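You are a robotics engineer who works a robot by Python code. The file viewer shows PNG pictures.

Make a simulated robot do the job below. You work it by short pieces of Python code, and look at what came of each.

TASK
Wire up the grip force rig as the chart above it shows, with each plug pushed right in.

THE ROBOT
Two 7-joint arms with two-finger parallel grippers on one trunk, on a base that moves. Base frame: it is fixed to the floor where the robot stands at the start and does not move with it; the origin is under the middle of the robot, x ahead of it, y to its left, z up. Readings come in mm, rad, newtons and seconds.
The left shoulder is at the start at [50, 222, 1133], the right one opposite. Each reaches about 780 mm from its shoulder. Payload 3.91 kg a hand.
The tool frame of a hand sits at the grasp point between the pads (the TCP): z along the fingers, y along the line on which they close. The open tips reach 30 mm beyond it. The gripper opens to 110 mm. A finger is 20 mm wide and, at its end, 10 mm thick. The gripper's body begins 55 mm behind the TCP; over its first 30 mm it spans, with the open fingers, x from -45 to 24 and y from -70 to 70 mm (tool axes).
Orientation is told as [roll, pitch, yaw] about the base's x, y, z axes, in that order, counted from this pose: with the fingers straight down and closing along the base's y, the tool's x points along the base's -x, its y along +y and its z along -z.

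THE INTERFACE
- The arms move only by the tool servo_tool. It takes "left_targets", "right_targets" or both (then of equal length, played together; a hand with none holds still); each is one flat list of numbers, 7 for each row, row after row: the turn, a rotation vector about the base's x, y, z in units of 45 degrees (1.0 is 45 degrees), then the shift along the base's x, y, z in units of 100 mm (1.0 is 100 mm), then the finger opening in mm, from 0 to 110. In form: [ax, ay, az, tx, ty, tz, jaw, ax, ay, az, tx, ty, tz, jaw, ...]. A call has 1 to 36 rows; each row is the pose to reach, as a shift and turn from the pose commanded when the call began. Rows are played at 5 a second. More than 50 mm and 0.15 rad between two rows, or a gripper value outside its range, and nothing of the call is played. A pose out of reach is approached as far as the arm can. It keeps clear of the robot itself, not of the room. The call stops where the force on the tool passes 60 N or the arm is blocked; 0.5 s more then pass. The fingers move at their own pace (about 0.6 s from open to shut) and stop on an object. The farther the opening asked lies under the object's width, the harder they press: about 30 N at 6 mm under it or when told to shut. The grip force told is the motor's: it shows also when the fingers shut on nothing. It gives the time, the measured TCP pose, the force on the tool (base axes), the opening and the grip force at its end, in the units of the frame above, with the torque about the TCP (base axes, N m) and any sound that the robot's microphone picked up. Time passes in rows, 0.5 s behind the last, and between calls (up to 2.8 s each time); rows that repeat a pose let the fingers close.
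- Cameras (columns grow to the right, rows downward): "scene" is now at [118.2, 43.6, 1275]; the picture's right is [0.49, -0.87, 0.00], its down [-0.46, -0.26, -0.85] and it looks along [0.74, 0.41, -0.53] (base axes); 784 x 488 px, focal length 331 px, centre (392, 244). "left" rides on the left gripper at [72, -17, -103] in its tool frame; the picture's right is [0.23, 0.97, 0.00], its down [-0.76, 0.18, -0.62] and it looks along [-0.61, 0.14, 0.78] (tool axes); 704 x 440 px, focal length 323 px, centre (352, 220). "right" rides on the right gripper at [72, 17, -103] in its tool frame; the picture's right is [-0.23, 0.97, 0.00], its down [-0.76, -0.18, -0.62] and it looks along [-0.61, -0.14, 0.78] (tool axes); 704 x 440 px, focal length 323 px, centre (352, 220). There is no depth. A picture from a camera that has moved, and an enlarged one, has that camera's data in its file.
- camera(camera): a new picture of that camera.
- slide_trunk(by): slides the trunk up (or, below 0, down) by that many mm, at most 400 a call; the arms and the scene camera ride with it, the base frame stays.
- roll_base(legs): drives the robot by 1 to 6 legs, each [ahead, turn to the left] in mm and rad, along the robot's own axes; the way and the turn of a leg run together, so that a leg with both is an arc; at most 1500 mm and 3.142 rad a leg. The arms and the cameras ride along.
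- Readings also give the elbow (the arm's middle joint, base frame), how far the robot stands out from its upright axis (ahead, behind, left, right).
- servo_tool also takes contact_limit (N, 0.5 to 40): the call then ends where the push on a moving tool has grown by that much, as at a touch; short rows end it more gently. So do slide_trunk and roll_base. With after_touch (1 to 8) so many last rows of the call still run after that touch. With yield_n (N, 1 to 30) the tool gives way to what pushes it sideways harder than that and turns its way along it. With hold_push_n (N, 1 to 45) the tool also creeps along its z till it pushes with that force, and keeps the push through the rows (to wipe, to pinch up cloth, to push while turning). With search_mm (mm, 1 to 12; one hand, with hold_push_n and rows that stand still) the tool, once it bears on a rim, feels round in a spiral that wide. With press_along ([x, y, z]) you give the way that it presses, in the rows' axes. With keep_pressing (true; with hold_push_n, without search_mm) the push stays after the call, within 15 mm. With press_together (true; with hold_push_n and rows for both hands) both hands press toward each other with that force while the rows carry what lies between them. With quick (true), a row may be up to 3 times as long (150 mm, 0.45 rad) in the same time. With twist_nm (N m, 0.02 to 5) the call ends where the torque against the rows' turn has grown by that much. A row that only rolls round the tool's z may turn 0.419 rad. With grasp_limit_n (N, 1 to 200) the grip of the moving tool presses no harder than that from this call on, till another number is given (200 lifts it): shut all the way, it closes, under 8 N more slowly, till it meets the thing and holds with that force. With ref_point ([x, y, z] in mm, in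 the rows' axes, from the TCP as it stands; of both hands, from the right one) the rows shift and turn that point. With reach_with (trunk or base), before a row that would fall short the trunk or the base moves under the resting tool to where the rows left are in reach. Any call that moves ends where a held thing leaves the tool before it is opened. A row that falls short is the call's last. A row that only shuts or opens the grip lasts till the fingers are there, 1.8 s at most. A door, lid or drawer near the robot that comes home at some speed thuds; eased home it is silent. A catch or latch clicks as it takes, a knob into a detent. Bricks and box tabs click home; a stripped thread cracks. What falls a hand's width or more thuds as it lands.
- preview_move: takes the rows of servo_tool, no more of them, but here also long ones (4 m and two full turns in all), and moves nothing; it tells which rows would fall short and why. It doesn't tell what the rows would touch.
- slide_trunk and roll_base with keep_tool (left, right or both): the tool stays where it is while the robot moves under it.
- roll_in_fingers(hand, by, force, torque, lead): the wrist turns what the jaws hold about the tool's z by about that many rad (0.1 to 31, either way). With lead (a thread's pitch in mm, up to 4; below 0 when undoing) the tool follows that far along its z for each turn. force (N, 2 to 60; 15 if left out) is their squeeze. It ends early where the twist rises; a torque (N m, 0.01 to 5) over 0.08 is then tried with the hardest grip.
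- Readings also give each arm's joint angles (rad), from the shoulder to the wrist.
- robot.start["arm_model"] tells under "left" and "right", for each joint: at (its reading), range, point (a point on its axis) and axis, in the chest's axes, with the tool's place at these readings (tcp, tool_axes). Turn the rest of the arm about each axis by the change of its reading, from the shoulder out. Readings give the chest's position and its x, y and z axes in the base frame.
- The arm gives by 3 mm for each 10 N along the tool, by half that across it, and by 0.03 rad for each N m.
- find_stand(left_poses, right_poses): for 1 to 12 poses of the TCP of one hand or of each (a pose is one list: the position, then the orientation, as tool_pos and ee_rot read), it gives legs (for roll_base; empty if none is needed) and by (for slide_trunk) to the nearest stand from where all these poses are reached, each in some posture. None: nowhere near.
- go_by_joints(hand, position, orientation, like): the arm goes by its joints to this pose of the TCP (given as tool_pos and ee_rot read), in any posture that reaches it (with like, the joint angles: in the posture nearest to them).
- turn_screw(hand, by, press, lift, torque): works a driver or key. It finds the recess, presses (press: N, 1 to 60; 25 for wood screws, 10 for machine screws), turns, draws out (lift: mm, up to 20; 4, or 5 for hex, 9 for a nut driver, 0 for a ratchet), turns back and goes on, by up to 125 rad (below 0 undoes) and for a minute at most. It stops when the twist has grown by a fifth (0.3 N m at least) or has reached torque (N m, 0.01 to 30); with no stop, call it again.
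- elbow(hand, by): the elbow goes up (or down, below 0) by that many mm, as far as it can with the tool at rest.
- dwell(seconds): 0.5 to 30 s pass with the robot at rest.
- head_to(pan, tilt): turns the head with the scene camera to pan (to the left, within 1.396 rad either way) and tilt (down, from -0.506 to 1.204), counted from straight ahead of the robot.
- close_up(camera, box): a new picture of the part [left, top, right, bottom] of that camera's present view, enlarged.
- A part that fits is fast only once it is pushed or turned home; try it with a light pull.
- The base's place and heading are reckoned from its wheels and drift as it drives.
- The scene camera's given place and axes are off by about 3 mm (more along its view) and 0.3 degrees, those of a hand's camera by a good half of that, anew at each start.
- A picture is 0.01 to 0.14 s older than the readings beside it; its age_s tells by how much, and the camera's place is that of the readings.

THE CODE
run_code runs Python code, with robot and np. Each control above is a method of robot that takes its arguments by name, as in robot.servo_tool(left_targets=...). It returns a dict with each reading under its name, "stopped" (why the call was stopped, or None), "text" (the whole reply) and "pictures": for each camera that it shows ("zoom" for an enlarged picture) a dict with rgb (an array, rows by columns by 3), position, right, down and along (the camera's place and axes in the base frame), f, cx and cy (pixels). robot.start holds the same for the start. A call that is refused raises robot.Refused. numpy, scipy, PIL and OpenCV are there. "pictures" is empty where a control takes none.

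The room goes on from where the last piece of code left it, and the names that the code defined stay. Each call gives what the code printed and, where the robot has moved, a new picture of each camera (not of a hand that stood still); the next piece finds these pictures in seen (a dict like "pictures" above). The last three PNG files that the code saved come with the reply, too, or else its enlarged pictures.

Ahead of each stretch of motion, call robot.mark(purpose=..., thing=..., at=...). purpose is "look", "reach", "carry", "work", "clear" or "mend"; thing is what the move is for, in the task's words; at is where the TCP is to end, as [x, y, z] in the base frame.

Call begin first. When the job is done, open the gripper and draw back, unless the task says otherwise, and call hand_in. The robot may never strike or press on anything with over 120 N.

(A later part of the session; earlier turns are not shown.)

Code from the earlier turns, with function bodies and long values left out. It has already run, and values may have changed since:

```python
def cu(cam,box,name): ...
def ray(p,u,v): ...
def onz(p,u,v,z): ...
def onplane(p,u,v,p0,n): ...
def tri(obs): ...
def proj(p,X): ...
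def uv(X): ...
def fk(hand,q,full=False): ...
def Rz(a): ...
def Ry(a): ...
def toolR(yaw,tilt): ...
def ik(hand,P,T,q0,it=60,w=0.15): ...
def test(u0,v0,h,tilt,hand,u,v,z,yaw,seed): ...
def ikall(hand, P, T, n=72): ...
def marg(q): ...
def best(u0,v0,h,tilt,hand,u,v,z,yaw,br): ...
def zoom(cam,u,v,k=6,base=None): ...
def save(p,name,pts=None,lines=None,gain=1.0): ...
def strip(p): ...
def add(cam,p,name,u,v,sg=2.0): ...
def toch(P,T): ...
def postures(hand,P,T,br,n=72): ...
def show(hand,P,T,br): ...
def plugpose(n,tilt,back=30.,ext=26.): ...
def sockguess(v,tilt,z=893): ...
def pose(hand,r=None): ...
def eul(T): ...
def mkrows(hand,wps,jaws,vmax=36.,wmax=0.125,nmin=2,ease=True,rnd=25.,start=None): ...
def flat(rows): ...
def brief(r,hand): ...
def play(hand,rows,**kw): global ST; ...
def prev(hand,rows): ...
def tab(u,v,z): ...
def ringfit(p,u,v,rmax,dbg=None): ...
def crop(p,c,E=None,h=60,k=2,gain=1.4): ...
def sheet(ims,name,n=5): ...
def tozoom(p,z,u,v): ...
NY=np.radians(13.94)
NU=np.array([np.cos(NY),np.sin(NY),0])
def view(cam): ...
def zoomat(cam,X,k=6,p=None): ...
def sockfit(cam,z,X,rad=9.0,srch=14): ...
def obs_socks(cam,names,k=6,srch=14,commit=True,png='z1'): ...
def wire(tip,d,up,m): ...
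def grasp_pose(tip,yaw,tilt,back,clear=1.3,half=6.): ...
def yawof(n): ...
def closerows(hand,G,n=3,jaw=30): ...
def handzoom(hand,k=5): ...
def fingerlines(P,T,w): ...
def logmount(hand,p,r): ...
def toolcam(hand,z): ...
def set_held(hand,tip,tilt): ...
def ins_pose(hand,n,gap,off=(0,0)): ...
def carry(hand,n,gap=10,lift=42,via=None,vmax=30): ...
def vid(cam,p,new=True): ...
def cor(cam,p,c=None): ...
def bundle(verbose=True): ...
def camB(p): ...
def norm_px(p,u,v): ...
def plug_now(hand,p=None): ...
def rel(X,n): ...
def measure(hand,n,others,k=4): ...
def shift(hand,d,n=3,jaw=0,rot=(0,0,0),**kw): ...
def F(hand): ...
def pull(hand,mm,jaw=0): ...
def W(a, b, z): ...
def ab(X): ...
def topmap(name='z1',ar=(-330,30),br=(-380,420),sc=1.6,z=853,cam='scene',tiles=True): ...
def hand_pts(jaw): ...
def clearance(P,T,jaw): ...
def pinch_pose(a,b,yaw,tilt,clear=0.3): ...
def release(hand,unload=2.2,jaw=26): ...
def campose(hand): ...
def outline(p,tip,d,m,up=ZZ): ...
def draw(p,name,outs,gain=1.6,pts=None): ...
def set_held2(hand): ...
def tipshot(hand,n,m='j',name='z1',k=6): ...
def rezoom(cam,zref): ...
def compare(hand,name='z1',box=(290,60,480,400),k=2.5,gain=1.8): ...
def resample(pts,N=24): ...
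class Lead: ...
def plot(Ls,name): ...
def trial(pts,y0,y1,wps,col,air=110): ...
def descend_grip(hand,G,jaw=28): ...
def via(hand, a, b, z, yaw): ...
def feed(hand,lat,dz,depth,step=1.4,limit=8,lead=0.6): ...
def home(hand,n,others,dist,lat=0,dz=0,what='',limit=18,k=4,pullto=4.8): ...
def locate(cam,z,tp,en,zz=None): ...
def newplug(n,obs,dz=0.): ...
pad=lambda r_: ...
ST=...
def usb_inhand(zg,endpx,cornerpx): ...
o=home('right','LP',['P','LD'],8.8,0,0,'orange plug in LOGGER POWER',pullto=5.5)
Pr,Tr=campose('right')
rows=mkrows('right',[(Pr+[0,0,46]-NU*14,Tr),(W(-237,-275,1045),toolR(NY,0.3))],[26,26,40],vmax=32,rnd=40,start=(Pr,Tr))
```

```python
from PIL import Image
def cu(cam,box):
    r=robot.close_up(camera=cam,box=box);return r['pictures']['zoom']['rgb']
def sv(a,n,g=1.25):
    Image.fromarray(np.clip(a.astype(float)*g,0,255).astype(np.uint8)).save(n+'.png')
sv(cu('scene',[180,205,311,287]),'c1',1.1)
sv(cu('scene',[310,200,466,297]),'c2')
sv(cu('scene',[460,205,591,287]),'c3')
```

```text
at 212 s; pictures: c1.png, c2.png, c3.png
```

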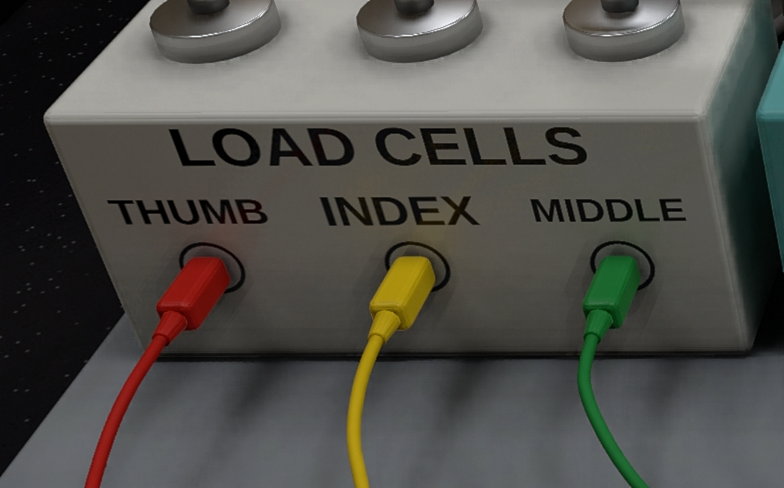

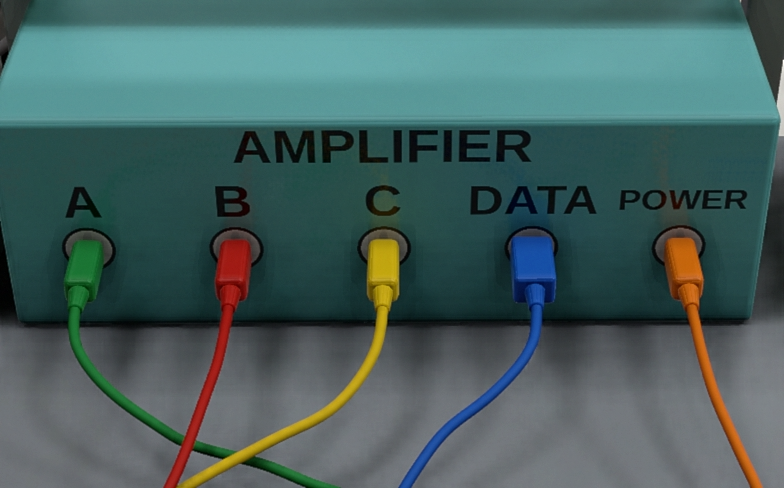

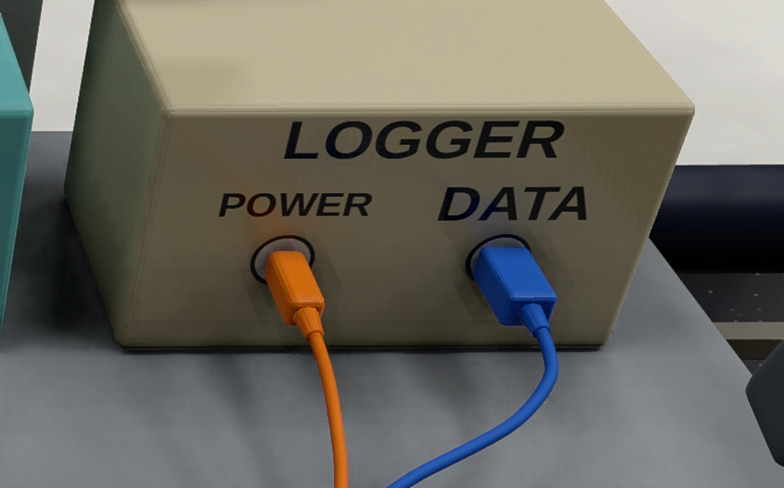

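```python
sv(cu('right',[490,120,704,254])[::-1,::-1],'c1',1.1)
r=robot.camera(camera='left');sv(r['pictures']['left']['rgb'],'c2',1.0)
sv(cu('scene',[235,0,545,193]),'c3',1.0)
```

```text
at 212 s; pictures: c1.png, c2.png, c3.png
```

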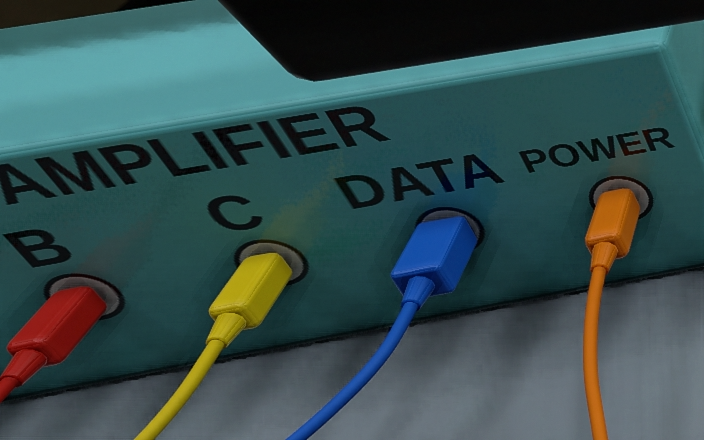

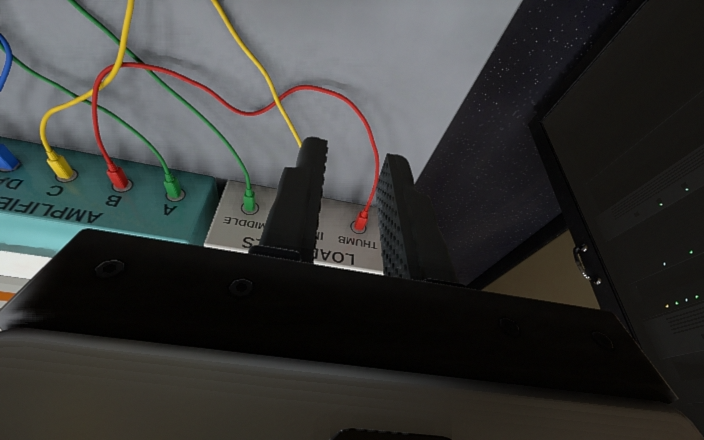

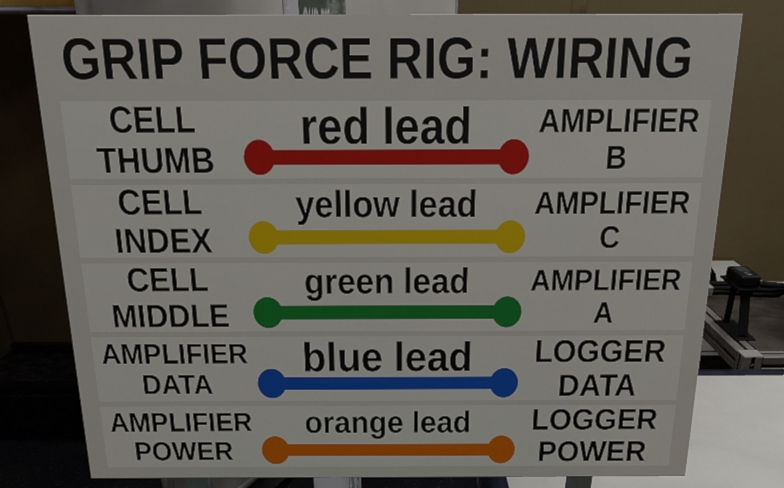

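Request:
hand_in()

```text
Handed in.
```

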